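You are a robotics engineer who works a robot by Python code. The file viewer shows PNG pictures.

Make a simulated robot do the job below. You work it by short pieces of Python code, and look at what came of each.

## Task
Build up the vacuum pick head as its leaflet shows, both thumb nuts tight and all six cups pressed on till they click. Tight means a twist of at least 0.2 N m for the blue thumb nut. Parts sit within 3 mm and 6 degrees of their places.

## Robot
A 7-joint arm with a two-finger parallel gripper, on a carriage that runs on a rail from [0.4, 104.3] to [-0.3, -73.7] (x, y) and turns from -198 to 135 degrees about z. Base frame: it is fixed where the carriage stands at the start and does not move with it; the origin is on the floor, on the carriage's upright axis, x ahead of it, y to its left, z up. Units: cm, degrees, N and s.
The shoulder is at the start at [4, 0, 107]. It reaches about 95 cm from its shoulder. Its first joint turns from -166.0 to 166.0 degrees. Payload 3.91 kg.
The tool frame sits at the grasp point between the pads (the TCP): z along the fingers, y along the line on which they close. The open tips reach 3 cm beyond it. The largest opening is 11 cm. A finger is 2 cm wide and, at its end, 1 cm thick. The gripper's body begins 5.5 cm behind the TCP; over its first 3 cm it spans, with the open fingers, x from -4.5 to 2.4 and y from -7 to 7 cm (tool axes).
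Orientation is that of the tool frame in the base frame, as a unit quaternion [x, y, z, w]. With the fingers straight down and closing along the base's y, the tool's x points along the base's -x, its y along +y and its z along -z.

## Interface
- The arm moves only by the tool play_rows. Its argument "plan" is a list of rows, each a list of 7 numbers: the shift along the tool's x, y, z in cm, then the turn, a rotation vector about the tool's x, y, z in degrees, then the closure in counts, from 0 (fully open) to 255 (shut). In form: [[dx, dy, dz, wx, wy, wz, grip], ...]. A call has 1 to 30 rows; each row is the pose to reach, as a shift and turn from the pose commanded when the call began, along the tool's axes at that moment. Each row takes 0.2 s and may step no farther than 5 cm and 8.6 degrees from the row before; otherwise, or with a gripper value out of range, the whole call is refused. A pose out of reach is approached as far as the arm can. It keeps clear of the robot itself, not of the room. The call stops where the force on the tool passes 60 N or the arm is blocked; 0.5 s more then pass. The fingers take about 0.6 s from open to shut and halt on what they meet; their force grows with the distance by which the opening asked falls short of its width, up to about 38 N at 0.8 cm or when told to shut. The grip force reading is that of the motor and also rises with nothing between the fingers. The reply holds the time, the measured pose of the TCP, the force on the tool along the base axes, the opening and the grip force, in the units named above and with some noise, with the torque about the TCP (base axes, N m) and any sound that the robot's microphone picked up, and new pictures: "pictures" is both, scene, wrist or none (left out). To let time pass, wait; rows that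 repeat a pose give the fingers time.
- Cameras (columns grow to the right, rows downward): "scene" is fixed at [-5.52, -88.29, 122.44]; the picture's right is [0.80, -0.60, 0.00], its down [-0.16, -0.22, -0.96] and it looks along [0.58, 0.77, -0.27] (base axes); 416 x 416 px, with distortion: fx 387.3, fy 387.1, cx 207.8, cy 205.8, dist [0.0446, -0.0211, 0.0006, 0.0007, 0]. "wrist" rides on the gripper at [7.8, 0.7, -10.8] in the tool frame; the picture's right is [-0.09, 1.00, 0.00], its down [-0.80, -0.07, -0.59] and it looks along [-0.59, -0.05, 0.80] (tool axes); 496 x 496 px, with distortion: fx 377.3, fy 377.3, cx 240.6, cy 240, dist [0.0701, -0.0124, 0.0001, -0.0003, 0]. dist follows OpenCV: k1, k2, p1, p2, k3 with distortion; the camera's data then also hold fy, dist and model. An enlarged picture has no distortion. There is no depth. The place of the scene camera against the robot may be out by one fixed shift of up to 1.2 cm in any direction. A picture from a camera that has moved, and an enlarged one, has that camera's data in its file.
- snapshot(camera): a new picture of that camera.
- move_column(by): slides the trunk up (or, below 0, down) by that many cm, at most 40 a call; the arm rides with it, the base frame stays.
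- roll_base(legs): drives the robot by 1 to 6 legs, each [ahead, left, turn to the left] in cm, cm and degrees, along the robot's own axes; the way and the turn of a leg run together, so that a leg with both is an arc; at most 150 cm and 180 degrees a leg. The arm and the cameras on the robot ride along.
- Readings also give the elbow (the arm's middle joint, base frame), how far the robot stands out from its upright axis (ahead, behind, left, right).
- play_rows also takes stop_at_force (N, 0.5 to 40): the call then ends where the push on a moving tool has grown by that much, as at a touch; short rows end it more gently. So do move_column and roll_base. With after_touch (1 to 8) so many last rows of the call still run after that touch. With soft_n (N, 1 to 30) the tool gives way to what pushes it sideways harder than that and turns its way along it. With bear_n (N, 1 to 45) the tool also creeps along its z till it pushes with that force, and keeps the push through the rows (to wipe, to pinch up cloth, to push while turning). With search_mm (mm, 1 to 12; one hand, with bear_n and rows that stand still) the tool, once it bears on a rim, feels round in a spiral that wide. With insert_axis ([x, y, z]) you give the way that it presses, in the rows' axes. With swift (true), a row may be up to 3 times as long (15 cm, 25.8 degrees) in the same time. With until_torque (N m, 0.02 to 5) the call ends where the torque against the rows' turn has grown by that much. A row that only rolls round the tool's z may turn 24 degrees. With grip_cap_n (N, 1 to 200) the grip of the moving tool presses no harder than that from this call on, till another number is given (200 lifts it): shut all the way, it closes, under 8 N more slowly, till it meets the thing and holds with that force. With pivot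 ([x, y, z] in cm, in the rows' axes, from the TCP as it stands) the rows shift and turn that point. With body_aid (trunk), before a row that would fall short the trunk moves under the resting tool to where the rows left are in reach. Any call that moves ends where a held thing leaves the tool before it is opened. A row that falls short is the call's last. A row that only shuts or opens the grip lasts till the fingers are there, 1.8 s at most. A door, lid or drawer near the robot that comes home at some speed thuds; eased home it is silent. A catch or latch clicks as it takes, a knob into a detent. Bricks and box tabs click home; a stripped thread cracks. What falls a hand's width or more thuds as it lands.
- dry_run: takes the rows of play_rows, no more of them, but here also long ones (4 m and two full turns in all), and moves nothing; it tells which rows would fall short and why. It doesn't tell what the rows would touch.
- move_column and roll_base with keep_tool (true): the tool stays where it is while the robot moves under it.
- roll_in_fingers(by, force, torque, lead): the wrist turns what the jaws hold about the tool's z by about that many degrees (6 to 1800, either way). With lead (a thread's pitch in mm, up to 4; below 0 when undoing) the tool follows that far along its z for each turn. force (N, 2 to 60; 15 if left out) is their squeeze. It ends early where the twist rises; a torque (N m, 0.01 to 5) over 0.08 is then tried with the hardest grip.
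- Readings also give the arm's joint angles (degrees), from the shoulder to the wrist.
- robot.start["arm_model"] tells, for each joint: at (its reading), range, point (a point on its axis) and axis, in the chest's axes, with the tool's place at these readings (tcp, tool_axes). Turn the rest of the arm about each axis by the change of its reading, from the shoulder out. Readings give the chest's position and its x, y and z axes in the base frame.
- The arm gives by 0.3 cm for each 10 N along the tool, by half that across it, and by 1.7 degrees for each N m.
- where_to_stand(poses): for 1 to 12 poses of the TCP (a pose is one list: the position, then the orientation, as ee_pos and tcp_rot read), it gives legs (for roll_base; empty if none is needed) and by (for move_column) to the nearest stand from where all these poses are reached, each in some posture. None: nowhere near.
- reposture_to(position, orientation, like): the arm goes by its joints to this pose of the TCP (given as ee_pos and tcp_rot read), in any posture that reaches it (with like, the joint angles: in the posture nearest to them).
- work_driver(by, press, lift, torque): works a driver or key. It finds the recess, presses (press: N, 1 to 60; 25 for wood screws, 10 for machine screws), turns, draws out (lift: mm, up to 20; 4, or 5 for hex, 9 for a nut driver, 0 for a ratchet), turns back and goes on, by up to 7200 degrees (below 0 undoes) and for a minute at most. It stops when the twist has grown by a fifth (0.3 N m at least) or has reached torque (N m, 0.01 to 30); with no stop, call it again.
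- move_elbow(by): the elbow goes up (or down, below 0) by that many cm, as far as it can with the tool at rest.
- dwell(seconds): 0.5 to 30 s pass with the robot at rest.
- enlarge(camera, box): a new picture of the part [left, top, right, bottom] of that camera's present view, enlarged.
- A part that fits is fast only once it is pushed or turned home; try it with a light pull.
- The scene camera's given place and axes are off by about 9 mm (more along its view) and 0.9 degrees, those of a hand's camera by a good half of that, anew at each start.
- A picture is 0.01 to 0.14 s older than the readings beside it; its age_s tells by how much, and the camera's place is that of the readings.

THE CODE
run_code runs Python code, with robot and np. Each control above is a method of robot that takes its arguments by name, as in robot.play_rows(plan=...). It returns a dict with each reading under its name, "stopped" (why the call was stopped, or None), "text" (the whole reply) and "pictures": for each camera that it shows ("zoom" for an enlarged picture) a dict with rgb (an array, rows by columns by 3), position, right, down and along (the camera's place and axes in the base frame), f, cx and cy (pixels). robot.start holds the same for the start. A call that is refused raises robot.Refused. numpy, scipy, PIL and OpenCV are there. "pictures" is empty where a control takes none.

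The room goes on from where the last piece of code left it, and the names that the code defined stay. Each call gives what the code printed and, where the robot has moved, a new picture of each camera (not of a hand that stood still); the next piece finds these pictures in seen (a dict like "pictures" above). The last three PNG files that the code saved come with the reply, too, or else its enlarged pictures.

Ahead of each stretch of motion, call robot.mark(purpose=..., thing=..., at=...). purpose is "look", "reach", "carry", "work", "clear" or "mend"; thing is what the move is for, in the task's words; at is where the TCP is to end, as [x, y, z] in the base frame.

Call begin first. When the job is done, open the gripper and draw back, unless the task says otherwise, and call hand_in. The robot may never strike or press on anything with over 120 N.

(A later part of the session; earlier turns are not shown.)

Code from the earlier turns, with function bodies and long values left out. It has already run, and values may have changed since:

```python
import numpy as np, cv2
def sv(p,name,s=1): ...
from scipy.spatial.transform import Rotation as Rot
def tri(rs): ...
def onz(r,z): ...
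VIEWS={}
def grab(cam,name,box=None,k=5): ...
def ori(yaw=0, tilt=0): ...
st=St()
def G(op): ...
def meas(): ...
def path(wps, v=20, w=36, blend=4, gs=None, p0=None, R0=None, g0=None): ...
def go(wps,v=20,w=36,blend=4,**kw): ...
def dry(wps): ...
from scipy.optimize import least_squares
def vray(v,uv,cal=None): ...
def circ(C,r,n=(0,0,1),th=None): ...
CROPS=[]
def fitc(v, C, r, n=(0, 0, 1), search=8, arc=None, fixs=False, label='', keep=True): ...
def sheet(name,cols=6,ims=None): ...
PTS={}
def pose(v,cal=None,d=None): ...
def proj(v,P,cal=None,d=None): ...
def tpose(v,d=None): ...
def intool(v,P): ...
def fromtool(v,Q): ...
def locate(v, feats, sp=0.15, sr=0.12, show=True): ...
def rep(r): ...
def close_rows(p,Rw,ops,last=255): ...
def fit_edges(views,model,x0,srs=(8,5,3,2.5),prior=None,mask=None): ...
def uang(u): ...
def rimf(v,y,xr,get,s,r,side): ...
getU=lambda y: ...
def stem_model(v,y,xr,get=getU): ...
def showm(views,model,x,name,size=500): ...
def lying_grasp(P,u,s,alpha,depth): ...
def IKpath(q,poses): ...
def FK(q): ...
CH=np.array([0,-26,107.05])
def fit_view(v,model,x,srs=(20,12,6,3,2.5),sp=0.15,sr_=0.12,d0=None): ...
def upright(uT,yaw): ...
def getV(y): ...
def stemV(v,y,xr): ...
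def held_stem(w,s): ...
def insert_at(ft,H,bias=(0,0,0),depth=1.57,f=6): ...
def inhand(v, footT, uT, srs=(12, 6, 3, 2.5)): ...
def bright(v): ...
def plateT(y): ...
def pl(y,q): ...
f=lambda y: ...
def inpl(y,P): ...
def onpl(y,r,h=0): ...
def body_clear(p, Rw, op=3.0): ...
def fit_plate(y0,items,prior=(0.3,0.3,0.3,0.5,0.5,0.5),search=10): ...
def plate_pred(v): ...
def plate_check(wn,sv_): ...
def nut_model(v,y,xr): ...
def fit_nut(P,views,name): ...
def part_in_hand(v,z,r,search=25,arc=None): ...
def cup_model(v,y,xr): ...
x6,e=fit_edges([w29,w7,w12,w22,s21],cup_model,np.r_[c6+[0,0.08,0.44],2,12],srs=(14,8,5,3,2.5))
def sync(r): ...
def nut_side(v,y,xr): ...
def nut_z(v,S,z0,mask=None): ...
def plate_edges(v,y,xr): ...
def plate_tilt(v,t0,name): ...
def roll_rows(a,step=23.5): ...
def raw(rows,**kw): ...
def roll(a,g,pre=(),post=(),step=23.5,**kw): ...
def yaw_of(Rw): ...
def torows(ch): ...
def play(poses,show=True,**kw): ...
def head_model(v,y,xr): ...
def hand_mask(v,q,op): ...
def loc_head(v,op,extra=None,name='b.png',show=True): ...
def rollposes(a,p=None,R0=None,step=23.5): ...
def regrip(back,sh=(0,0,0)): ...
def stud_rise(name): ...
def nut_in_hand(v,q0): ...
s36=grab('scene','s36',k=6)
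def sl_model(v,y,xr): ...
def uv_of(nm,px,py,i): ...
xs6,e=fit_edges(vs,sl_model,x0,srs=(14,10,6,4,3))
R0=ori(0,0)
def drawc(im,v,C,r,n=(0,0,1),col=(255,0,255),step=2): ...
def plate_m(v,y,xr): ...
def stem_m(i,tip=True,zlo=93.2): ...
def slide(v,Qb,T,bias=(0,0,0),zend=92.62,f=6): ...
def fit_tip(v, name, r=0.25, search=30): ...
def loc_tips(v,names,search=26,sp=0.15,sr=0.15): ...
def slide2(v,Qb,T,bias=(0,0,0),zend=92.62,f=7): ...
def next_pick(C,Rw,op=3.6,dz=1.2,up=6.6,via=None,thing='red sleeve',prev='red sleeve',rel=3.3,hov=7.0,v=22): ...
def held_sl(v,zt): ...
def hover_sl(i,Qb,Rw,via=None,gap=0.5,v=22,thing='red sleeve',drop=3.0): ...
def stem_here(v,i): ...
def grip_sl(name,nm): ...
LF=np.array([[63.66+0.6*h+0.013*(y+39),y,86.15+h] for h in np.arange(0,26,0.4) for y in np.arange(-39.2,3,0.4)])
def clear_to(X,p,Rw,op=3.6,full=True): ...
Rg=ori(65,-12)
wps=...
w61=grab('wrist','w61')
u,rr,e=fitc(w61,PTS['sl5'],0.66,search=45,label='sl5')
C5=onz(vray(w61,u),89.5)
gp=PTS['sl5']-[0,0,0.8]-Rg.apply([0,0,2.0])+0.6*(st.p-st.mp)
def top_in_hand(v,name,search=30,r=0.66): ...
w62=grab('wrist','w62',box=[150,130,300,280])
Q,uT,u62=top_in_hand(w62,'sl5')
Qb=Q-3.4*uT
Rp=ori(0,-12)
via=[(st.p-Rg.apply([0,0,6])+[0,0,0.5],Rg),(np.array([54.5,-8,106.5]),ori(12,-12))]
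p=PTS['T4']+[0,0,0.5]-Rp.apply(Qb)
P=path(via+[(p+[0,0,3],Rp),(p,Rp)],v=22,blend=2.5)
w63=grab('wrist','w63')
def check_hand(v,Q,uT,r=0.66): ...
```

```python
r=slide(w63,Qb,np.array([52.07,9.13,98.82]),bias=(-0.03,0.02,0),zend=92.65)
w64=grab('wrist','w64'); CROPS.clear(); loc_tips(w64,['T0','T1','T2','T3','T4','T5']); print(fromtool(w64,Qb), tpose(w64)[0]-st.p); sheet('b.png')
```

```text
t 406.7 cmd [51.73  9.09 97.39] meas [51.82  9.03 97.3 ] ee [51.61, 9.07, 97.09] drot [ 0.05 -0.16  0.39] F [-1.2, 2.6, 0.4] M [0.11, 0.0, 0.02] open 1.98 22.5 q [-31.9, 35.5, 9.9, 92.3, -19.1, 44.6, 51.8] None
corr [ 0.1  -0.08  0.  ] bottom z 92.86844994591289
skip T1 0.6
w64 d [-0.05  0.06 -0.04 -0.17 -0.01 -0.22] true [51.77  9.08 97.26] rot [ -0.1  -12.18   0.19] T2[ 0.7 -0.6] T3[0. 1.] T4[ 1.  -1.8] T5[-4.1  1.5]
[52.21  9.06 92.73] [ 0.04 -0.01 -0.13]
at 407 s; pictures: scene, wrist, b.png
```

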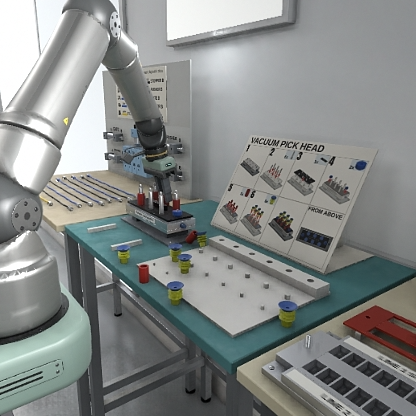

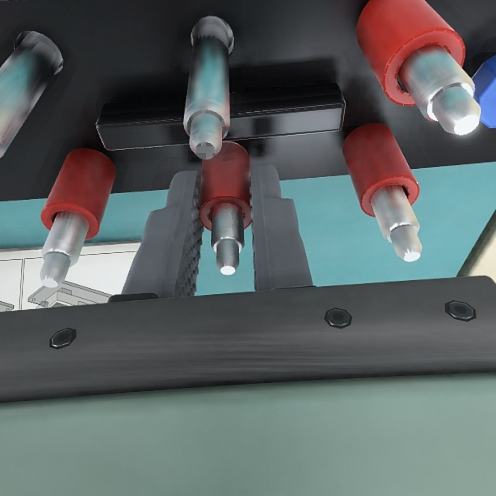

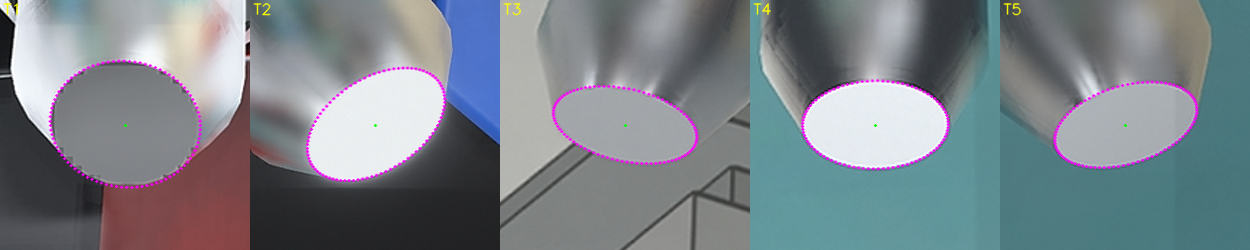

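```python
gp=PTS['sl1']+[0,0,1.2]
wps=[(st.p+[0,0,7.3],st.R,G(3.3)),(st.p+[-3.5,-4,7.2],ori(0,-10),G(3.6)),(gp+[0,0,9.5],R0,G(3.6)),(gp+[0,0,8],R0,G(3.6))]
P=path(wps,v=22,blend=2.5); print(len(P),min(body_clear(p,r,3.3) for p,r,g in P)); print(dry([a[:2] for a in wps]))
robot.mark(purpose='clear',thing='red sleeve',at=list(map(float,st.p+[0,0,7.3])))
play([(st.p,st.R,G(3.3))],show=False)
P=path(wps,v=22,blend=2.5)
robot.mark(purpose='reach',thing='red sleeve',at=list(map(float,gp)))
play(P)
w65=grab('wrist','w65'); CROPS.clear(); locate(w65,[('sl1',0.66),('cup1',1.58),('cup5',1.58),('cup2',1.58)]); print(intool(w65,PTS['sl1'])); sheet('b.png')
```

```text
13 1.0
every row is in reach
t 410.4 cmd [ 30.01 -19.08  98.7 ] meas [ 29.91 -19.31  98.76] ee [29.89, -19.31, 98.61] drot [0.08 0.04 0.28] F [0.1, -0.3, 0.3] M [-0.01, -0.02, 0.01] open 3.56 0.0 q [-9.4, -3.0, 5.1, 145.2, 0.6, 37.9, 13.8] None
w65 d [ 0.01 -0.06  0.01  0.03  0.03 -0.11] true [ 29.91 -19.36  98.77] rot [0.11 0.08 0.17] sl1[ 0.3 -0. ] cup1[0.1 0.2] cup5[0.1 0. ] cup2[-0.6 -0.2]
[-0.11  0.27  9.27]
at 410 s; pictures: scene, wrist, b.png
```

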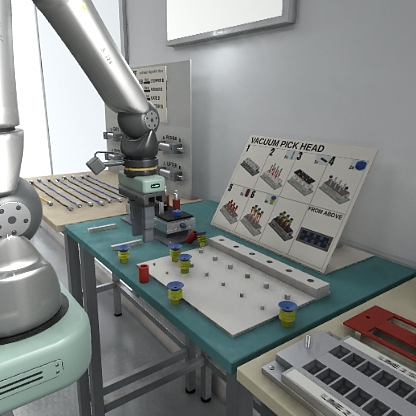

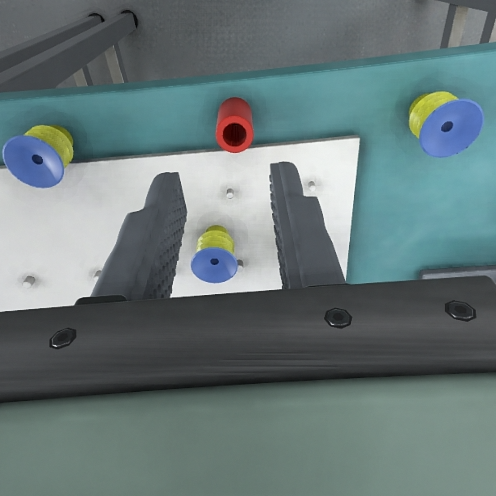

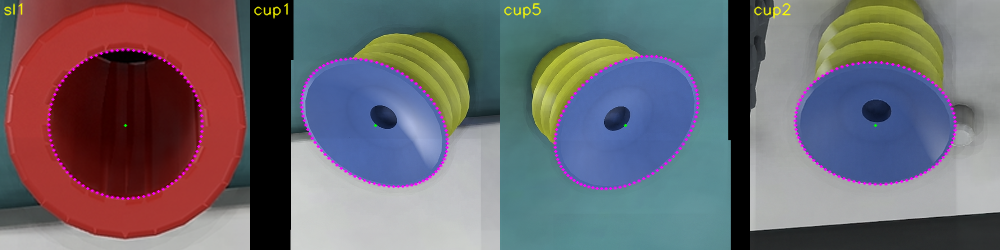

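```python
robot.mark(purpose='reach',thing='red sleeve',at=list(map(float,gp)))
z0=st.r['chest position'][2]
r=robot.move_column(by=-8.0); st.r=r; dzc=r['chest position'][2]-z0; st.p=st.p+[0,0,dzc]; CH=np.array(CH,float)+[0,0,dzc]; st.mp,st.mR=meas(); rep(r); print(dzc,r['chest position'])
Q=grip_sl('sl1','w66')
```

```text
t 411.9 cmd [ 30.01 -19.08  90.71] meas [ 29.98 -19.38  90.89] ee [29.86, -19.28, 90.63] drot [0.04 0.07 0.09] F [-0.3, -0.6, -0.2] M [0.01, 0.0, -0.01] open 3.56 0.2 q [-9.0, -3.1, 5.5, 145.2, 0.6, 37.9, 13.9] None
-7.989999999999995 [-0.08, -25.98, 99.09]
before [-0.12  0.25  1.39] 0.667 0.21
t 413.2 cmd [ 30.01 -19.08  90.71] meas [ 29.96 -19.38  90.91] ee [29.85, -19.28, 90.64] drot [0.03 0.09 0.1 ] F [0.7, 0.4, -0.4] M [-0.01, -0.01, 0.03] open 1.9 19.3 q [-9.0, -3.1, 5.5, 145.2, 0.6, 38.0, 13.9] ['mean force: [-0.11, 0.15, -0.03]']
in hand [-0.13 -0.02  1.39] 0.665 0.3
at 413 s; pictures: scene, wrist, b.png
```

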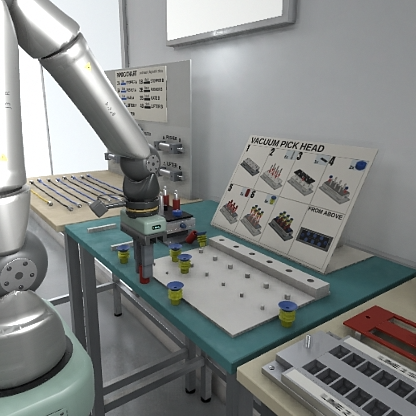

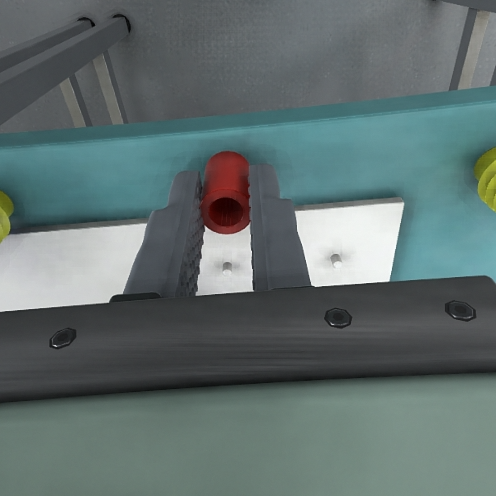

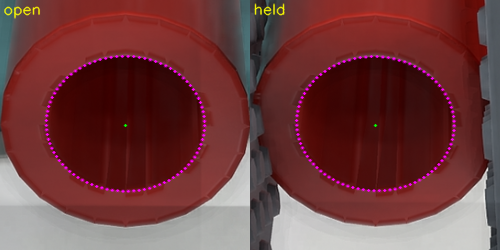

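```python
Q=held_sl(VIEWS['w66c'],1.3); Qb=Q+[0,0,3.4]
hover_sl(1,Qb,R0,via=[(st.p+[0.3,0.3,6.5],R0),(np.array([42,0.5,106.5]),R0)])
w67=grab('wrist','w67'); CROPS.clear(); loc_tips(w67,['T0','T2','T3','T4','T5']); Q=held_sl(w67,1.3); Qb=Q+[0,0,3.4]; T=stem_here(w67,1); print(fromtool(w67,Qb), tpose(w67)[0]-st.p); sheet('b.png',7)
```

```text
in hand [-0.07 -0.01  1.3 ] 0.663 0.27
least gap over stems 0.47 13
t 416.3 cmd [ 47.17   9.13 104.02] meas [ 47.21   8.8  104.04] ee [47.12, 8.88, 103.89] drot [-0.03  0.13  0.03] F [0.3, -0.2, -0.4] M [0.02, -0.01, -0.01] open 1.9 18.9 q [-26.7, 26.9, 17.8, 81.5, -8.2, 72.9, 44.9] None
w67 d [ 0.01  0.08 -0.01 -0.05  0.12  0.07] true [ 47.21   8.88 104.03] rot [-0.08  0.26  0.1 ] T0[-1.9  0.1] T2[ 0.6 -0.1] T3[1.2 0.4] T4[ 2.  -1.8] T5[-2.3  0.9]
in hand [-0.07 -0.01  1.3 ] 0.663 0.24
stem [47.239, 9.15, 98.82, -0.112, -0.015] 0.15
[47.27  8.87 99.33] [ 0.05 -0.25  0.01]
at 416 s; pictures: scene, wrist, b.png
```

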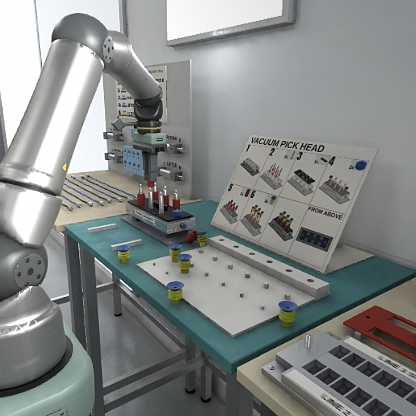

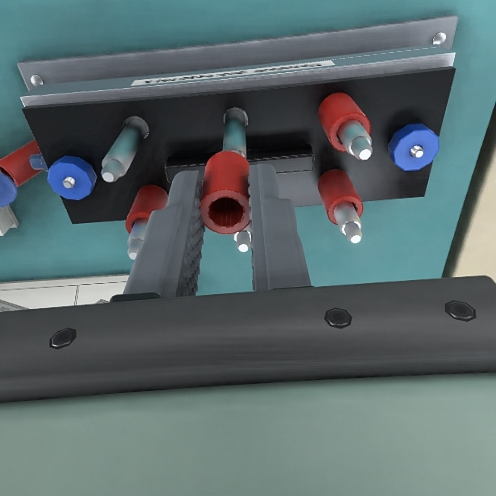

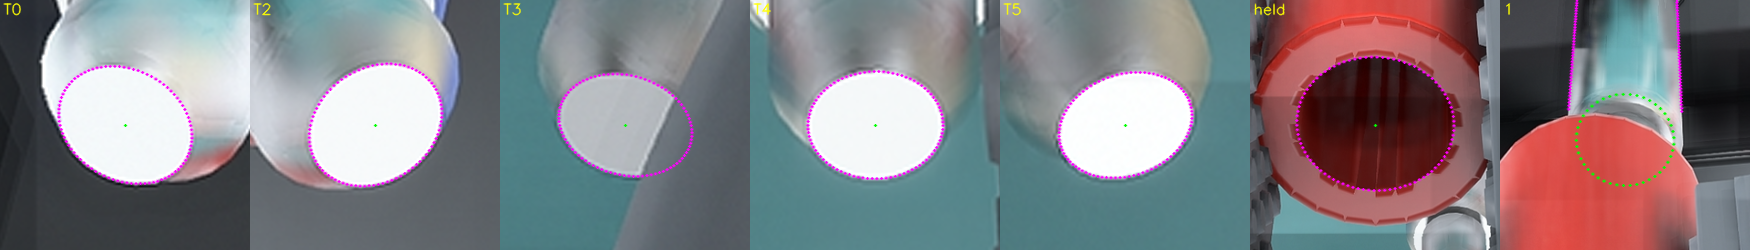

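```python
r=slide(w67,Qb,np.array([47.25,9.15,98.82]),bias=(0.0,-0.13,0),zend=92.65)
w68=grab('wrist','w68'); CROPS.clear(); loc_tips(w68,['T0','T1','T2','T3','T5']); print(fromtool(w68,Qb), tpose(w68)[0]-st.p); sheet('b.png')
```

```text
t 420.3 cmd [47.15  9.29 97.53] meas [47.14  9.04 97.53] ee [47.03, 9.09, 97.41] drot [ 0.25 -0.17  0.2 ] F [2.7, 1.8, -0.3] M [0.04, -0.01, -0.01] open 1.9 19.5 q [-27.2, 29.5, 17.0, 87.8, -9.2, 63.7, 45.8] ["stopped in row 17: the force on the tool changed by as much as was asked; the commanded pose now lies on the row's line, as far along as the tool got"]
corr [-0.02  0.15  0.  ] bottom z 92.82069302853256
w68 d [-0.06  0.03  0.14 -0.04 -0.   -0.02] true [47.09  9.07 97.67] rot [ 0.21 -0.17  0.18] T0[-0.1  0.7] T1[ 0.2 -1.5] T2[-0.   0.6]
[47.17  9.08 92.97] [-0.06 -0.21  0.14]
at 420 s; pictures: scene, wrist, b.png
```

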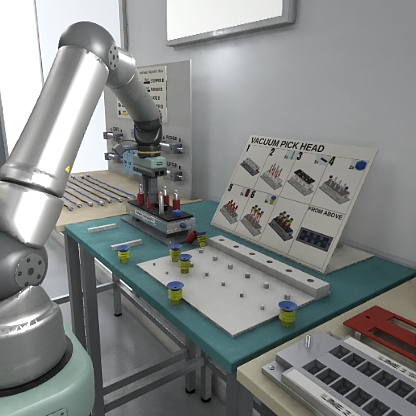

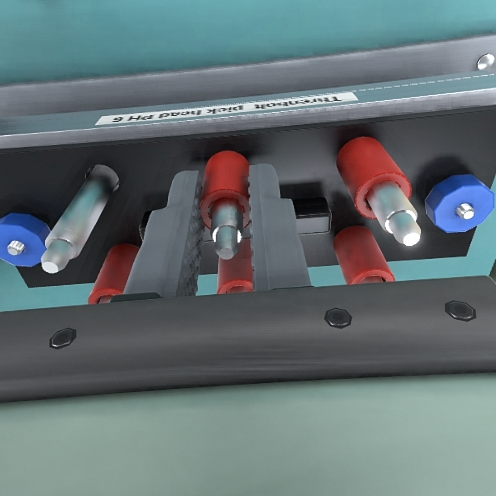

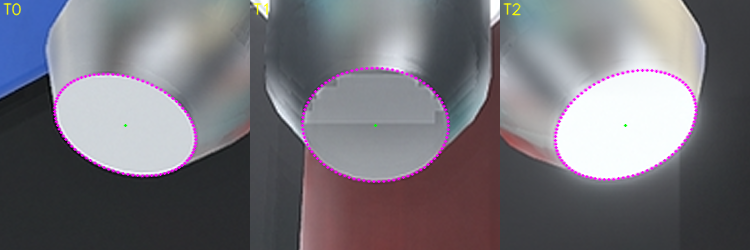

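```python
ims=[]
C0=np.array([50.3,-6.5,88.5])
for nm in ['w12','w45','w51','w53','w7','s36']:
    v=VIEWS[nm]; im=v.img.copy()
    for yy,col in ((-5.0,(255,0,255)),):
        drawc(im,v,[49.62,yy,90.3],0.45,n=(0,1,0),col=col,step=3)
    for q in proj(v,[[x,-5.3,86.7] for x in np.arange(44,55.5,0.2)]): cv2.circle(im,(int(q[0]*8),int(q[1]*8)),12,(0,255,0),-1,cv2.LINE_AA,3)
    for q in proj(v,[[x,-11.5,86.7] for x in np.arange(44,57,0.2)]): cv2.circle(im,(int(q[0]*8),int(q[1]*8)),12,(255,0,0),-1,cv2.LINE_AA,3)
    q=proj(v,C0); d=np.linalg.norm(pose(v)[0]-C0); Rr=v.f*6/d
    M=np.array([[275/Rr,0,275-q[0]*275/Rr],[0,275/Rr,275-q[1]*275/Rr]])
    im=cv2.warpAffine(im,M,(550,550),flags=cv2.INTER_AREA); cv2.putText(im,nm,(5,20),0,0.7,(255,255,0),2); ims.append(im)
sheet('a.png',3,ims)
```

```text
at 420 s; pictures: a.png
```

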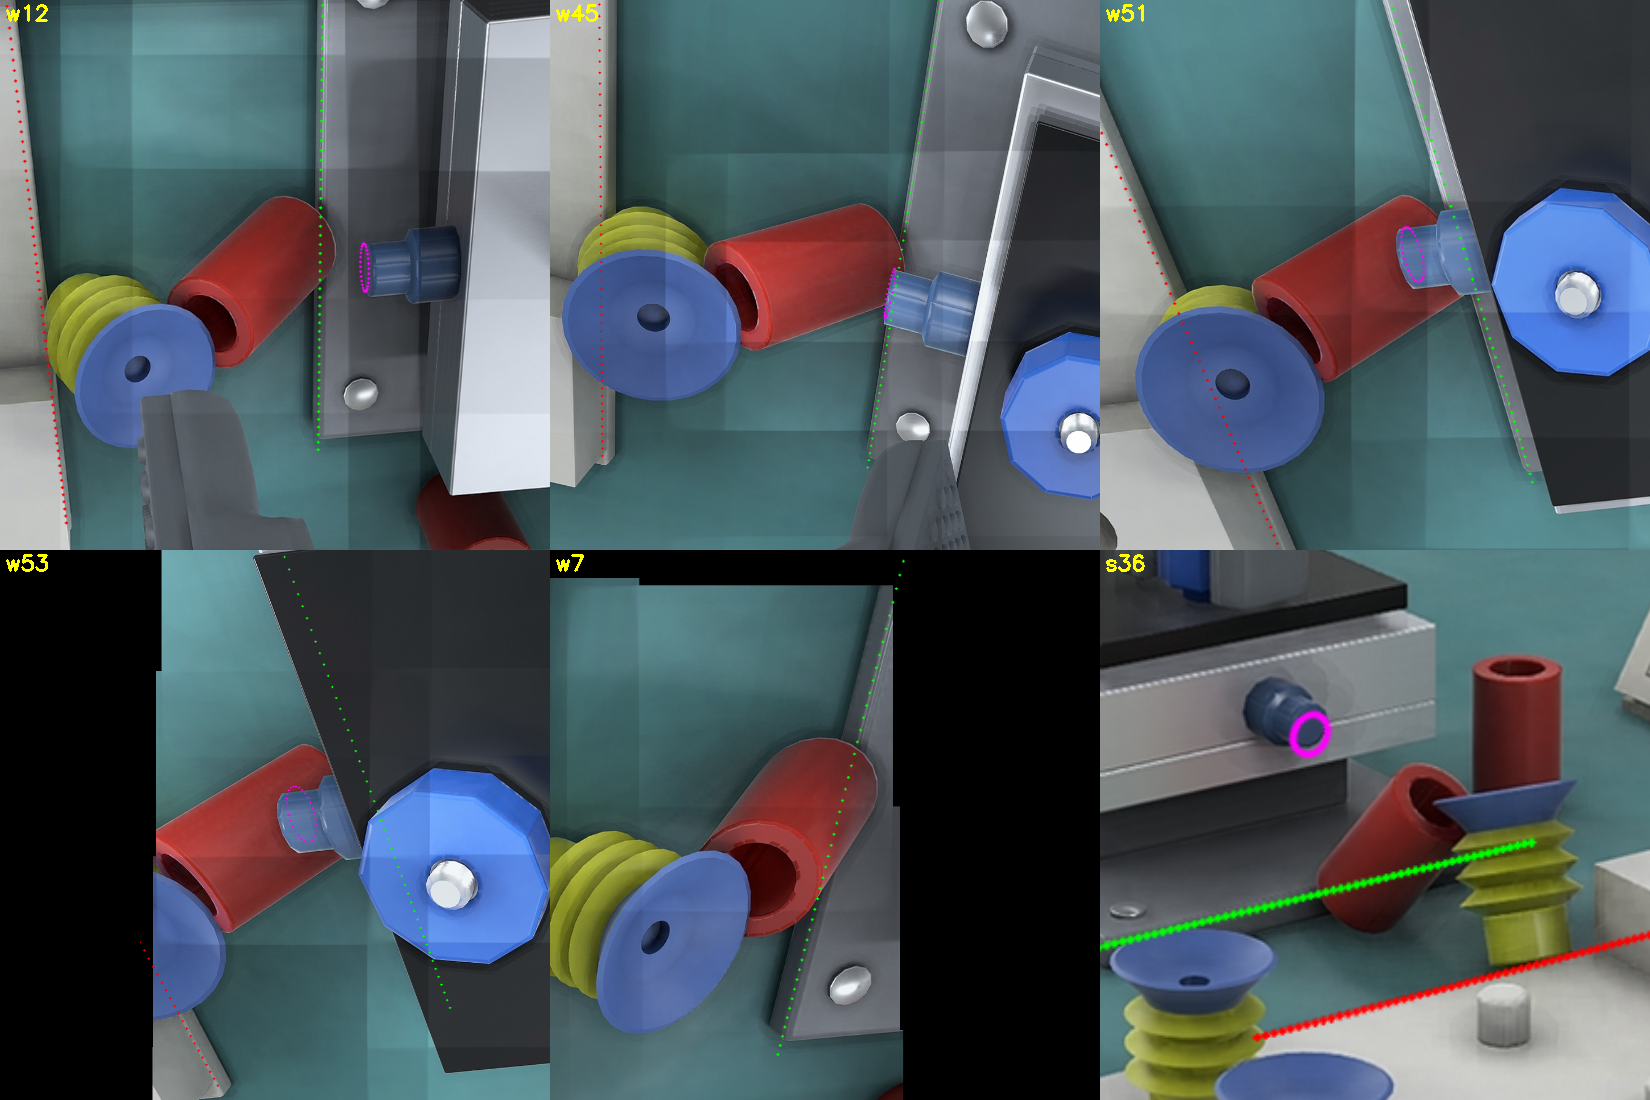

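```python
def revolve(P,u,prof,ds=0.12):
    out=[]
    for (s0,r0),(s1,r1) in zip(prof[:-1],prof[1:]):
        for t in np.linspace(0,1,max(2,int(np.hypot(s1-s0,r1-r0)/ds))): out.append(circ(P+u*(s0+t*(s1-s0)),max(r0+t*(r1-r0),1e-3),u))
    return np.vstack(out)
CUPP=[(-0.45,0.3),(0,1.585),(-0.08,1.585),(-0.75,1.05),(-1.05,1.35),(-1.35,1.05),(-1.65,1.35),(-1.95,1.05),(-2.25,1.35),(-2.6,0.9),(-3.55,0.9)]
Pc,uc=getV(x6); XC=revolve(Pc,uc,CUPP)
XF=revolve(np.array([49.62,-5.05,90.3]),np.array([0,1.,0]),[(0,0),(0,0.46),(0.8,0.46),(0.8,0.66),(1.7,0.66)])
XH=np.vstack([[[x,-3.35,z] for x in np.arange(45.1,54.2,0.2) for z in np.arange(88.9,92.6,0.2)],[[x,y,86.7] for x in np.arange(44,55.3,0.15) for y in np.arange(-5.32,-3.3,0.15)],revolve(np.array([49.62,-1.26,94.4]),np.array([0,0,1.]),[(0,0),(0,0.3),(-0.4,0.3),(-0.4,1.45),(-1.8,1.45)])])
XS=np.vstack([revolve(PTS['T%d'%i],np.array([0,0,1.]),[(0,0),(0,0.3),(-1.1,0.6),(-6.3,0.6)],0.4)[::4] for i in range(6)])
P6,u6=getV(xs6)
def cyl_d(X,P,u,L=3.4,r=1.02):
    s=(X-P)@u; rad=np.linalg.norm(X-P-np.outer(s,u),axis=1); a=np.maximum(s,-L-s); b=rad-r
    return round(float((np.hypot(np.maximum(a,0),np.maximum(b,0))+np.minimum(np.maximum(a,b),0)).min()),2)
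az=np.degrees(np.arctan2(u6[1],u6[0])); Rg=ori(az,5); av=np.array([np.cos(np.radians(az)),np.sin(np.radians(az)),0]); cv_=np.array([-av[1],av[0],0])
tipc=P6+av*(-1.33); tipc[2]=87.55; gp=tipc-Rg.apply([0,0,3]); print(az,gp,cv_)
for op in (3.5,2.0):
    print(op,[float(clear_to(X,gp,Rg,op,False).min()) for X in (XC,XF,XH,XS)])
ex=[np.array(d) for d in [(0,0,0),(-0.4,0,0.08),(-1.0,-0.05,0.15),(-1.8,-0.15,0.3),(-2.1,-0.3,1.0),(-2.2,-0.5,2.0),(-2.3,-0.7,3.2),(-2.5,-0.9,5),(-3,-1,8)]]
for d in ex: print(d,'hand',[float(clear_to(X,gp+d,Rg,2.0,False).min()) for X in (XC,XF,XH,XS)],'sleeve',[cyl_d(X,P6+d,u6) for X in (XC,XF,XH)])
uT6=Rg.inv().apply(u6); Q6=Rg.inv().apply(P6-gp); print(uT6,Q6)
Rp=upright(uT6,-10); pp=PTS['T0']+[0,0,0.5]-Rp.apply(Q6-3.4*uT6)
wps=[(st.p+[0,0,7.3],st.R,G(3.3)),(st.p+[0.5,-5,7.5],ori(-15,1),G(3.5)),(gp-Rg.apply([0,0,9]),Rg,G(3.5)),(gp-Rg.apply([0,0,3.2]),Rg,G(3.5))]
P=path(wps,v=20,w=45,blend=2.5); print(len(P),min(clear_to(XS,p,r,3.3,False).min() for p,r,g in P))
full=P+path([(gp,Rg),(gp+ex[-1],Rg),(pp+[0,-2,3],Rp),(pp,Rp),(pp-[0,0,6.8],Rp)],p0=wps[-1][0],R0=Rg)
qs=IKpath(st.r['joint angles'],full); print(np.round(qs[::3]).astype(int))
```

```text
-71.9341653507587 [50.52 -6.95 90.54] [0.95 0.31 0.  ]
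3.5 [0.7, 1.5, 0.9, 2.2]
2.0 [0.4, 1.1, 0.9, 2.2]
[0 0 0] hand [0.4, 1.1, 0.9, 2.2] sleeve [-0.05, 1.67, 0.21]
[-0.4   0.    0.08] hand [0.4, 0.8, 1.0, 2.2] sleeve [-0.03, 1.54, 0.26]
[-1.   -0.05  0.15] hand [0.5, 0.5, 1.1, 2.3] sleeve [0.1, 1.49, 0.34]
[-1.8  -0.15  0.3 ] hand [0.7, 0.4, 1.2, 2.4] sleeve [0.52, 1.6, 0.53]
[-2.1 -0.3  1. ] hand [0.7, 0.5, 1.9, 3.1] sleeve [0.7, 1.44, 1.15]
[-2.2 -0.5  2. ] hand [0.7, 0.6, 2.2, 4.1] sleeve [1.18, 1.16, 2.07]
[-2.3 -0.7  3.2] hand [1.4, 0.8, 2.5, 5.3] sleeve [1.82, 1.04, 2.41]
[-2.5 -0.9  5. ] hand [2.9, 2.1, 2.7, 7.1] sleeve [2.88, 1.91, 2.61]
[-3 -1  8] hand [5.7, 5.0, 3.8, 8.9] sleeve [5.27, 4.37, 3.87]
[-0.59 -0.   -0.81] [-1.17 -0.    1.1 ]
14 0.9
[[-27  29  17  86  -9  65  46]
 [-26  25  16  83  -6  74  50]
 [-22  21  10  90  -1  69  66]
 [-19  20   5  96   3  64  82]
 [-18  23   2 102   5  55  89]
 [-18  26   2 104   5  50  89]
 [-20  16   3 105   2  58  89]
 [-26  13   5 106 -11  55  87]
 [-31  10   6 108 -24  52  85]
 [-35   8   8 110 -38  49  82]
 [-39  14   8 114 -50  42  93]]
at 420 s; pictures: none, as the robot has not moved
```

```python
st.R=Rot.from_rotvec([0.08,0.0,0.13],degrees=True)*st.R; st.p=st.p+[-0.03,-0.22,0.08]
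wps=[(st.p+[0,0,7.3],st.R,G(3.3)),(st.p+[0.5,-5,7.5],ori(-15,1),G(3.5)),(gp-Rg.apply([0,0,9]),Rg,G(3.5)),(gp-Rg.apply([0,0,3.2]),Rg,G(3.5))]
robot.mark(purpose='clear',thing='red sleeve',at=list(map(float,st.p+[0,0,7.3])))
play([(st.p,st.R,G(3.3))],show=False)
P=path(wps,v=18,w=38,blend=2.5); print(len(P),min(clear_to(XS,p,r,3.3,False).min() for p,r,g in P))
robot.mark(purpose='reach',thing='red sleeve',at=list(map(float,gp)))
play(P)
w69=grab('wrist','w69'); s37=grab('scene','s37',box=[130,165,270,275],k=6)
def both(v,y,xr):
    a=sl_model(v,xs6,xs6); b=cup_model(v,x6,x6); X=np.vstack([a[0],b[0]]); T=np.vstack([a[1],b[1]]); m=hand_mask(v,proj(v,X),3.5)|True
    return X[m],T[m]
fit_view(w69,both,None,srs=(20,12,6,3,2.5)); showm([w69],both,None,'a.png',800); sv(s37.img,'b.png'); print(tpose(w69)[0]-st.p,(tpose(w69)[1]*st.R.inv()).as_rotvec(degrees=True))
```

```text
16 1.0
t 424.5 cmd [50.61 -7.22 93.73] meas [50.46 -7.24 93.82] ee [50.35, -7.38, 93.69] drot [-0.29  0.14 -0.15] F [-0.3, -0.3, 0.5] M [-0.02, 0.01, 0.02] open 3.5 0.1 q [-18.9, 23.7, 1.6, 102.5, 5.2, 53.9, 89.3] None
w69 d [-0.02 -0.12 -0.55 -2.78  0.    1.05] true [50.44 -7.36 93.27] res 0.5894215995997382
[-0.17 -0.14 -0.46] [-3.07  0.14  0.9 ]
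at 424 s; pictures: scene, wrist, a.png, b.png
```

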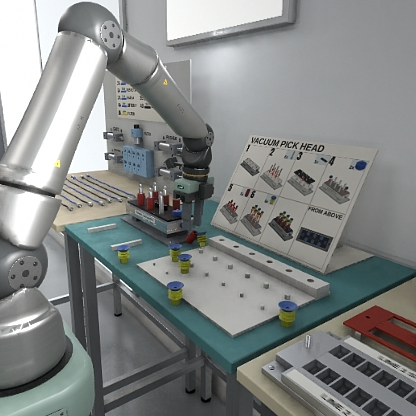

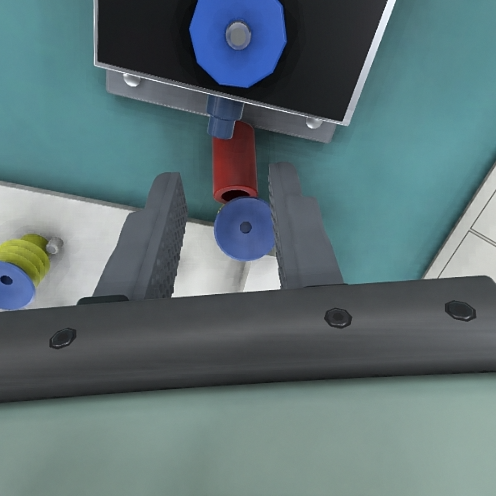

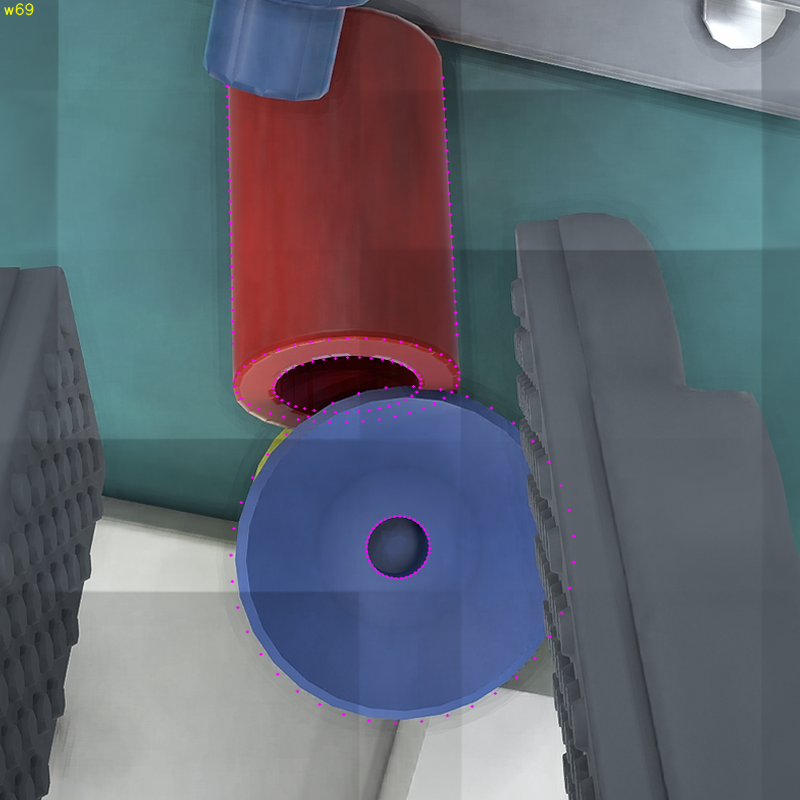

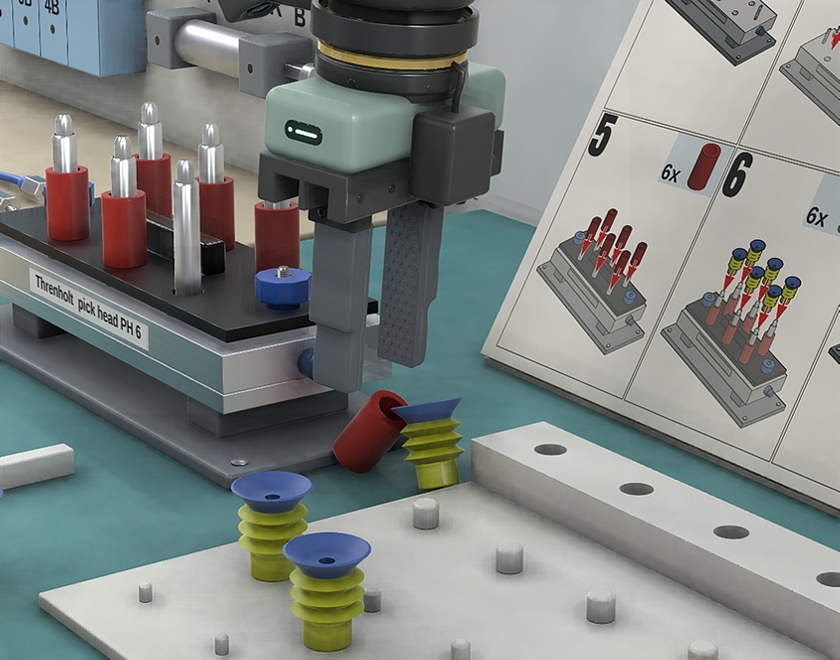

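```python
w69.d=np.zeros(6); CROPS.clear()
u1,r1,e1=fitc(w69,PTS['stud0'],0.198,search=30,fixs=True,label='stud'); u2,r2,e2=fitc(w69,Pc-0.45*uc,0.3,n=uc,search=25,label='hole'); u3,r3,e3=fitc(w69,Pc,1.585,n=uc,search=25,arc=(40,230),label='lip')
print(r1,e1,r2,e2,r3,e3)
U=[(PTS['stud0'],u1),(Pc-0.45*uc,u2)]
s=least_squares(lambda d: np.r_[np.concatenate([(proj(w69,p,None,d)-u)/0.8 for p,u in U]),d[:3]/0.15,d[3:]/0.12],np.zeros(6)); w69.d=s.x; print(s.x,s.fun[:4])
y,e=fit_edges([w69],sl_model,xs6,srs=(8,5,3),prior=[0.1,0.1,0.02,1,1]); print(y,xs6,e)
showm([w69],both,None,'a.png',800); sheet('b.png'); print(tpose(w69)[0]-st.p,(tpose(w69)[1]*st.R.inv()).as_rotvec(degrees=True), intool(w69,P6),Q6)
```

```text
0.198 0.2724502261139765 0.29812498699885814 0.0504976585518377 1.5934029643904386 0.22803442760542264
[-0.04 -0.03  0.    0.   -0.01  0.01] [-0.03  0.    0.03 -0.  ]
[ 50.81  -7.66  90.02  13.57 -39.76] [ 50.85  -7.97  89.34  15.   -39.41] 0.2742972069052805
[-0.2  -0.06  0.1 ] [-0.29  0.14 -0.13] [-1.16  0.22  4.4 ] [-1.17 -0.    1.1 ]
at 424 s; pictures: a.png, b.png
```

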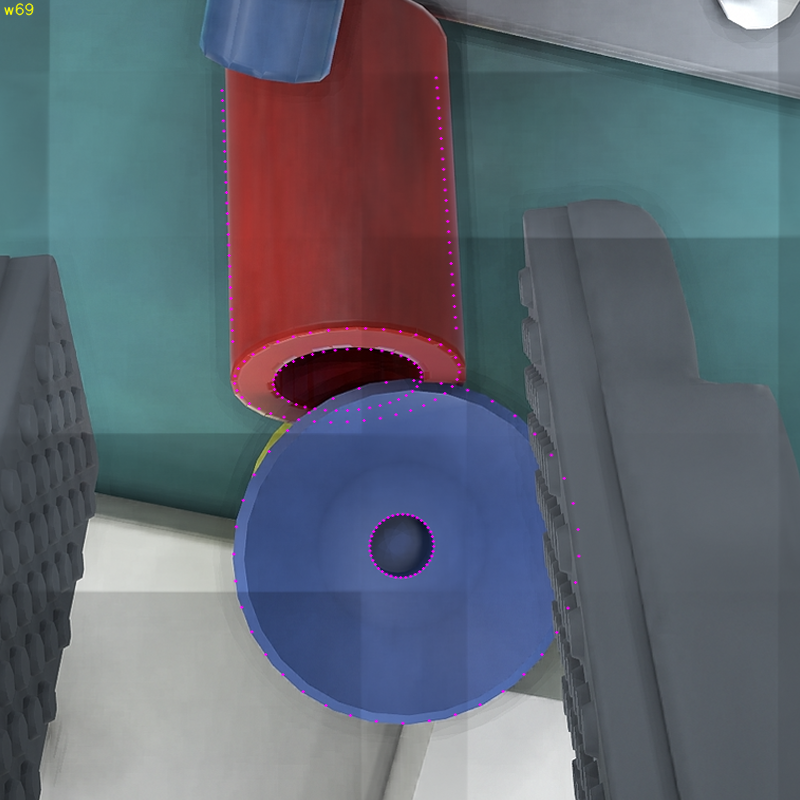

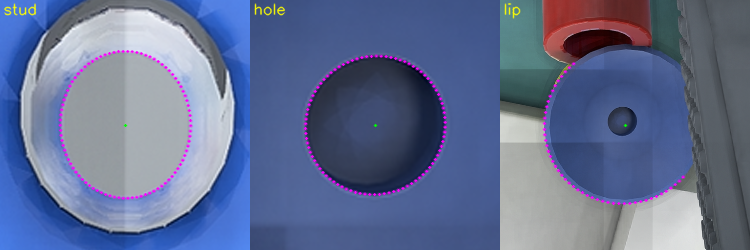

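```python
xs6=np.array([50.88,-7.96,89.34,14.2,-39.5]); P6,u6=getV(xs6)
g2=gp+cv_*0.13+[0,0,-0.05]; Rg=ori(-72.8,5)
robot.mark(purpose='reach',thing='red sleeve',at=list(map(float,g2)))
go([(g2,Rg,G(3.5))],v=5)
w70=grab('wrist','w70'); CROPS.clear()
def loc6(v):
    v.d=np.zeros(6); u2,r2,e2=fitc(v,Pc-0.45*uc,0.3,n=uc,search=25,label='hole'); U=[(Pc-0.45*uc,u2)]
    q=proj(v,PTS['stud0'])
    if q[1]>70: U.append((PTS['stud0'],fitc(v,PTS['stud0'],0.198,search=30,fixs=True,label='stud')[0]))
    s=least_squares(lambda d: np.r_[np.concatenate([(proj(v,p,None,d)-u)/0.8 for p,u in U]),d[:3]/0.15,d[3:]/0.12],np.zeros(6)); v.d=s.x; print(len(U),s.x,r2,e2)
loc6(w70); tp,tR=tpose(w70); print(intool(w70,P6),intool(w70,P6-3.4*u6),[float(clear_to(X,tp,tR,2.0,False).min()) for X in (XC,XF,XH,XS)])
showm([w70],both,None,'a.png',800)
```

```text
t 426.0 cmd [50.65 -6.91 90.49] meas [50.69 -7.01 90.52] ee [50.46, -7.05, 90.41] drot [-0.32  0.15  0.25] F [0.5, -0.2, 0.9] M [0.02, -0.01, 0.0] open 3.5 0.1 q [-19.2, 26.7, 1.5, 103.8, 5.4, 49.6, 89.5] None
2 [-0.08 -0.01 -0.   -0.    0.01 -0.01] 0.2979028070413505 0.11419607099911139
[-1.07 -0.02  1.09] [0.93 0.01 3.84] [0.3, 1.2, 0.9, 2.2]
at 426 s; pictures: scene, wrist, a.png
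```

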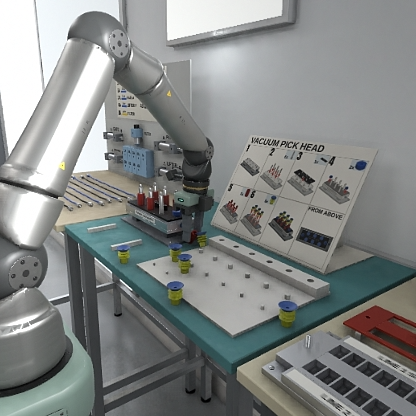

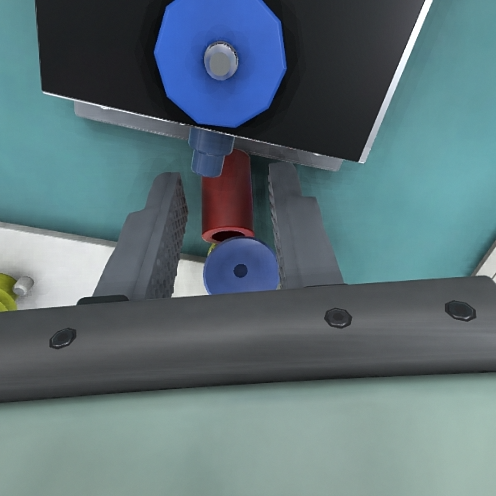

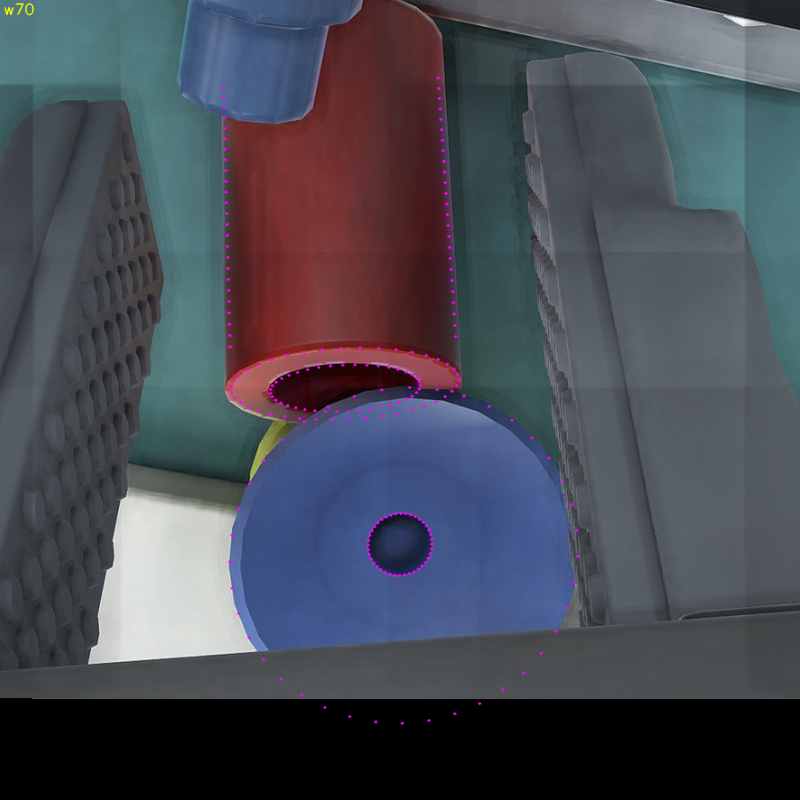

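```python
p1=st.p-cv_*0.04
play(close_rows(p1,st.R,[3.0,2.6,2.3,2.1,1.9,1.7],last=G(1.45)))
w71=grab('wrist','w71',box=[150,130,320,305]); w71.d=w70.d.copy(); showm([w71],both,None,'a.png',700)
s38=grab('scene','s38',box=[170,220,240,270],k=6)
robot.mark(purpose='carry',thing='red sleeve',at=list(map(float,p1+[-0.45,0.14,0.12])))
play([(p1+[-0.12,0.05,0.04],st.R,st.g),(p1+[-0.3,0.1,0.08],st.R,st.g),(p1+[-0.45,0.14,0.12],st.R,st.g)])
w72=grab('wrist','w72'); s39=grab('scene','s39',box=[170,220,240,270],k=6)
w72.d=np.zeros(6); locate(w72,[('stud0',0.198)])
showm([w71,w72],both,None,'a.png',700)
sv(np.hstack([s38.img,s39.img]),'b.png',1.5)
```

```text
t 427.8 cmd [50.61 -6.92 90.49] meas [50.59 -7.06 90.48] ee [50.44, -6.94, 90.32] drot [ 0.01  0.07 -0.3 ] F [-0.6, -0.5, 0.0] M [0.0, 0.01, -0.03] open 1.89 18.1 q [-19.2, 26.6, 1.5, 104.1, 5.7, 49.2, 89.8] ['mean force: [0.02, 0.01, -0.13]']
t 428.8 cmd [50.16 -6.78 90.61] meas [50.15 -6.85 90.69] ee [49.96, -6.86, 90.44] drot [-0.12  0.04 -0.29] F [0.0, -0.5, -0.2] M [0.02, -0.04, 0.07] open 1.89 18.6 q [-19.5, 26.1, 1.5, 104.8, 5.7, 48.9, 90.2] None
w72 d [-0.04  0.06 -0.01 -0.   -0.    0.  ] true [50.11 -6.79 90.68] rot [  3.06   4.26 -73.04] stud0[-0. -0.]
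at 429 s; pictures: scene, wrist, a.png, b.png
```

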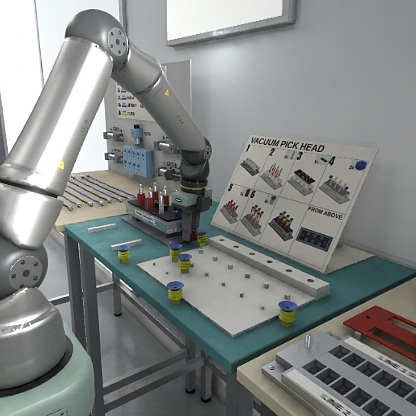

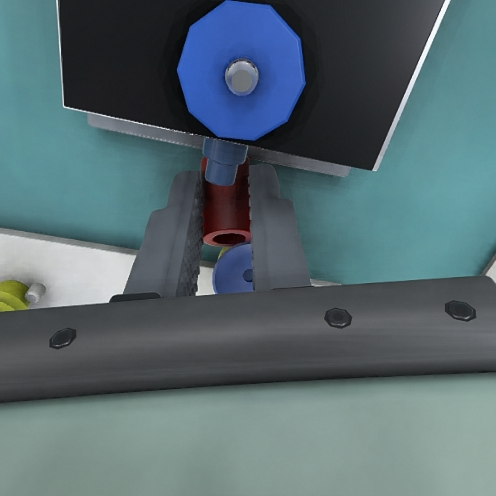

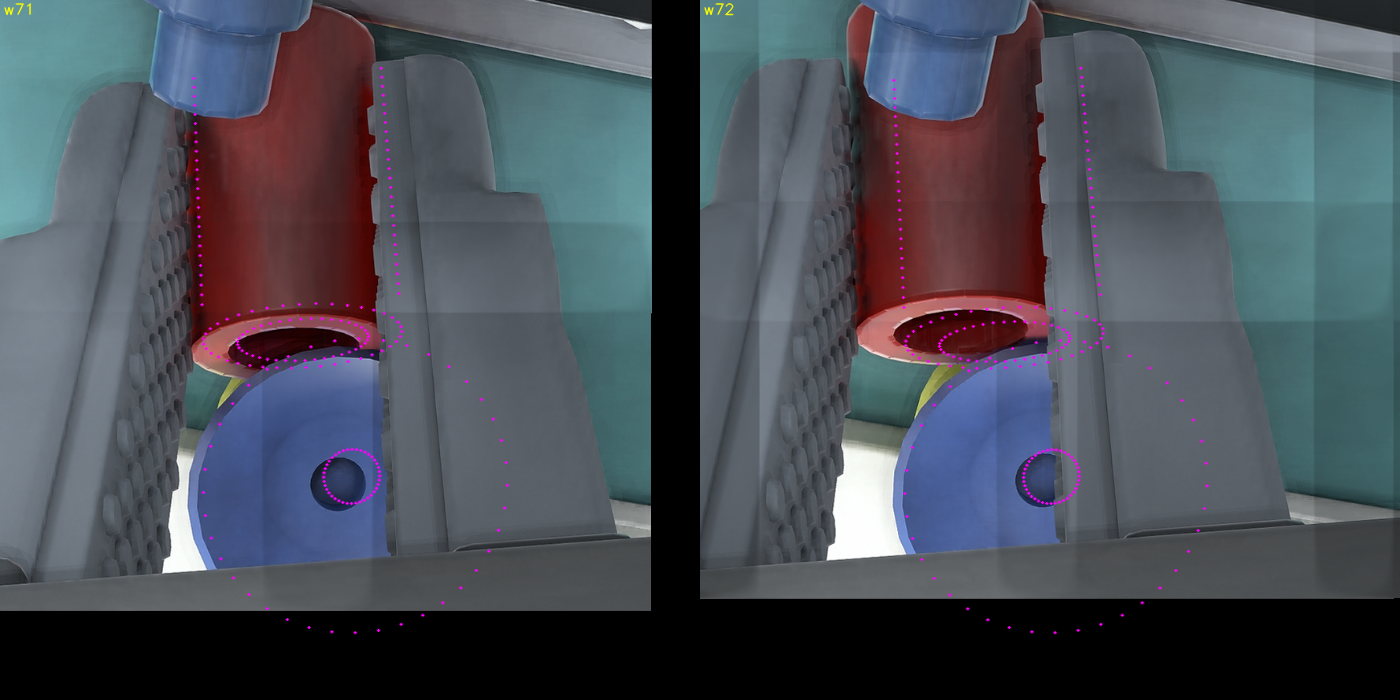

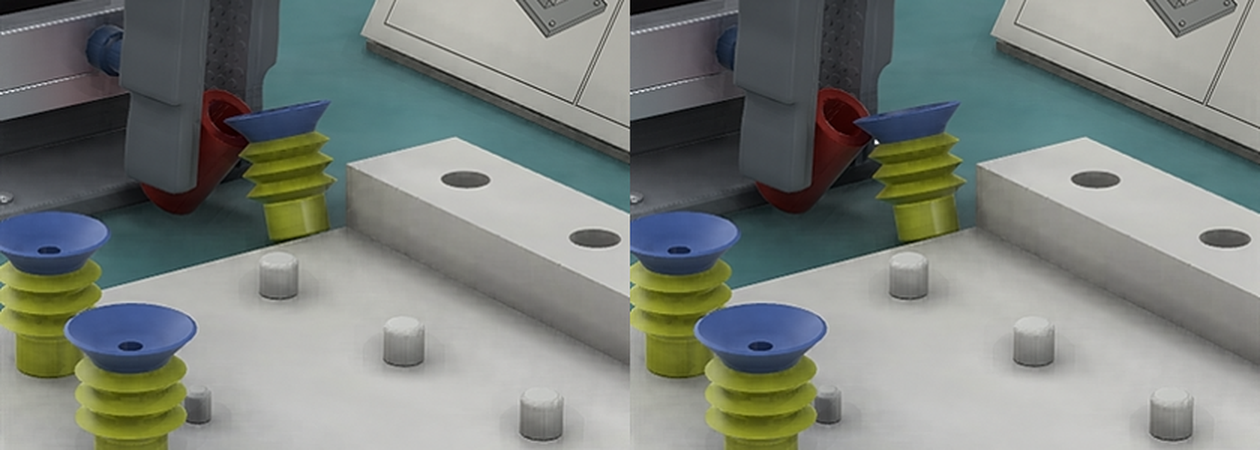

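```python
Q6=intool(w70,P6)*[1,0,1]; uT6=tpose(w70)[1].inv().apply(u6); uT6[1]=0; uT6/=np.linalg.norm(uT6); Qb=Q6-3.4*uT6
Rp=upright(uT6,-12); pp=PTS['T0']+[0,0,0.6]-Rp.apply(Qb)
XR=np.array([[x,y,94.04] for x in np.arange(49.05,50.3,0.2) for y in np.arange(4.66,13.7,0.2)])
XP=np.array([[x,y,92.54] for x in np.arange(45.6,53.7,0.2) for y in np.arange(-3.1,8,0.2)])
XL=np.vstack([revolve(np.r_[PTS['H%d'%i][:2],95.95],np.array([0,0,1.]),[(0,0.6),(0,1.03),(-3.4,1.03)],0.3)[::3] for i in range(1,6)])
pe=pp-[0,0,6.8]; print([float(clear_to(X,pe,Rp,3.3,False).min()) for X in (XH,XR,XP,XL,XS)])
ex=[np.array(d) for d in [(-1.0,0.1,0.2),(-1.8,-0.1,0.35),(-2.1,-0.3,1.0),(-2.2,-0.5,2.0),(-2.3,-0.7,3.2)]]
Ra=st.R
P=[(p1+[-0.7,0.13,0.16],Ra,st.g)]+[(p1+d,Ra,st.g) for d in ex]
Rmid=Ra*Rot.from_rotvec(0.75*(Ra.inv()*Rp).as_rotvec())
P2=path([(p1+[-2.7,-0.9,7],Ra),(pp+[-0.5,-4.0,3.2],Rmid),(pp+[0,0,2.4],Rp),(pp,Rp)],v=14,w=36,blend=2.0,p0=P[-1][0]-[0,0,0.0],R0=Ra)
P2=[a for a in P2 if a[0][2]>P[-1][0][2]+0.9]
for p,r,g in P2: print(np.round(p,1),[float(clear_to(X,p,r,2.0,False).min()) for X in (XH,XS)],[cyl_d(X,p+r.apply(Q6),r.apply(uT6)) for X in (XF,XH,XS)])
print(np.round(IKpath(st.r['joint angles'],P+P2)[::4]).astype(int))
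```

```text
[1.1, 0.4, 0.7, 1.7, 1.1]
[48.1 -7.7 95.9] [2.6, 7.5] [1.97, 2.4, 8.31]
[47.8 -7.4 97.8] [3.1, 8.0] [3.46, 2.99, 8.07]
[47.4 -6.5 99. ] [3.0, 7.3] [4.36, 2.99, 7.32]
[ 47.1  -5.6 100.2] [3.5, 6.4] [5.28, 3.17, 6.54]
[ 46.8  -4.6 101.3] [4.4, 5.5] [6.34, 3.72, 5.76]
[ 46.4  -3.7 102.5] [5.4, 4.8] [7.51, 4.55, 5.11]
[ 46.1  -2.7 103.6] [6.5, 4.2] [8.71, 5.55, 4.63]
[ 45.7  -1.8 104.8] [7.8, 4.1] [9.98, 6.6, 4.32]
[ 45.4  -0.8 105.8] [9.0, 4.4] [11.24, 7.69, 4.34]
[ 45.4   0.5 106.1] [9.3, 4.3] [11.79, 8.04, 3.85]
[ 45.6   2.1 105.7] [9.0, 3.9] [12.0, 8.06, 3.22]
[ 45.7   3.3 105.1] [8.5, 3.3] [11.95, 7.82, 2.6]
[ 45.8   3.5 103.6] [7.2, 2.0] [10.76, 6.49, 1.15]
[ 45.8   3.5 103.1] [6.6, 1.5] [10.3, 5.99, 0.6]
[[-19  26   2 105   6  49  90]
 [-19  22   2 107   6  50  90]
 [-22  16   2 105  -1  57  90]
 [-31  10   5 106 -19  56  87]
 [-38   9   8 108 -38  52  84]]
at 429 s; pictures: none, as the robot has not moved
```

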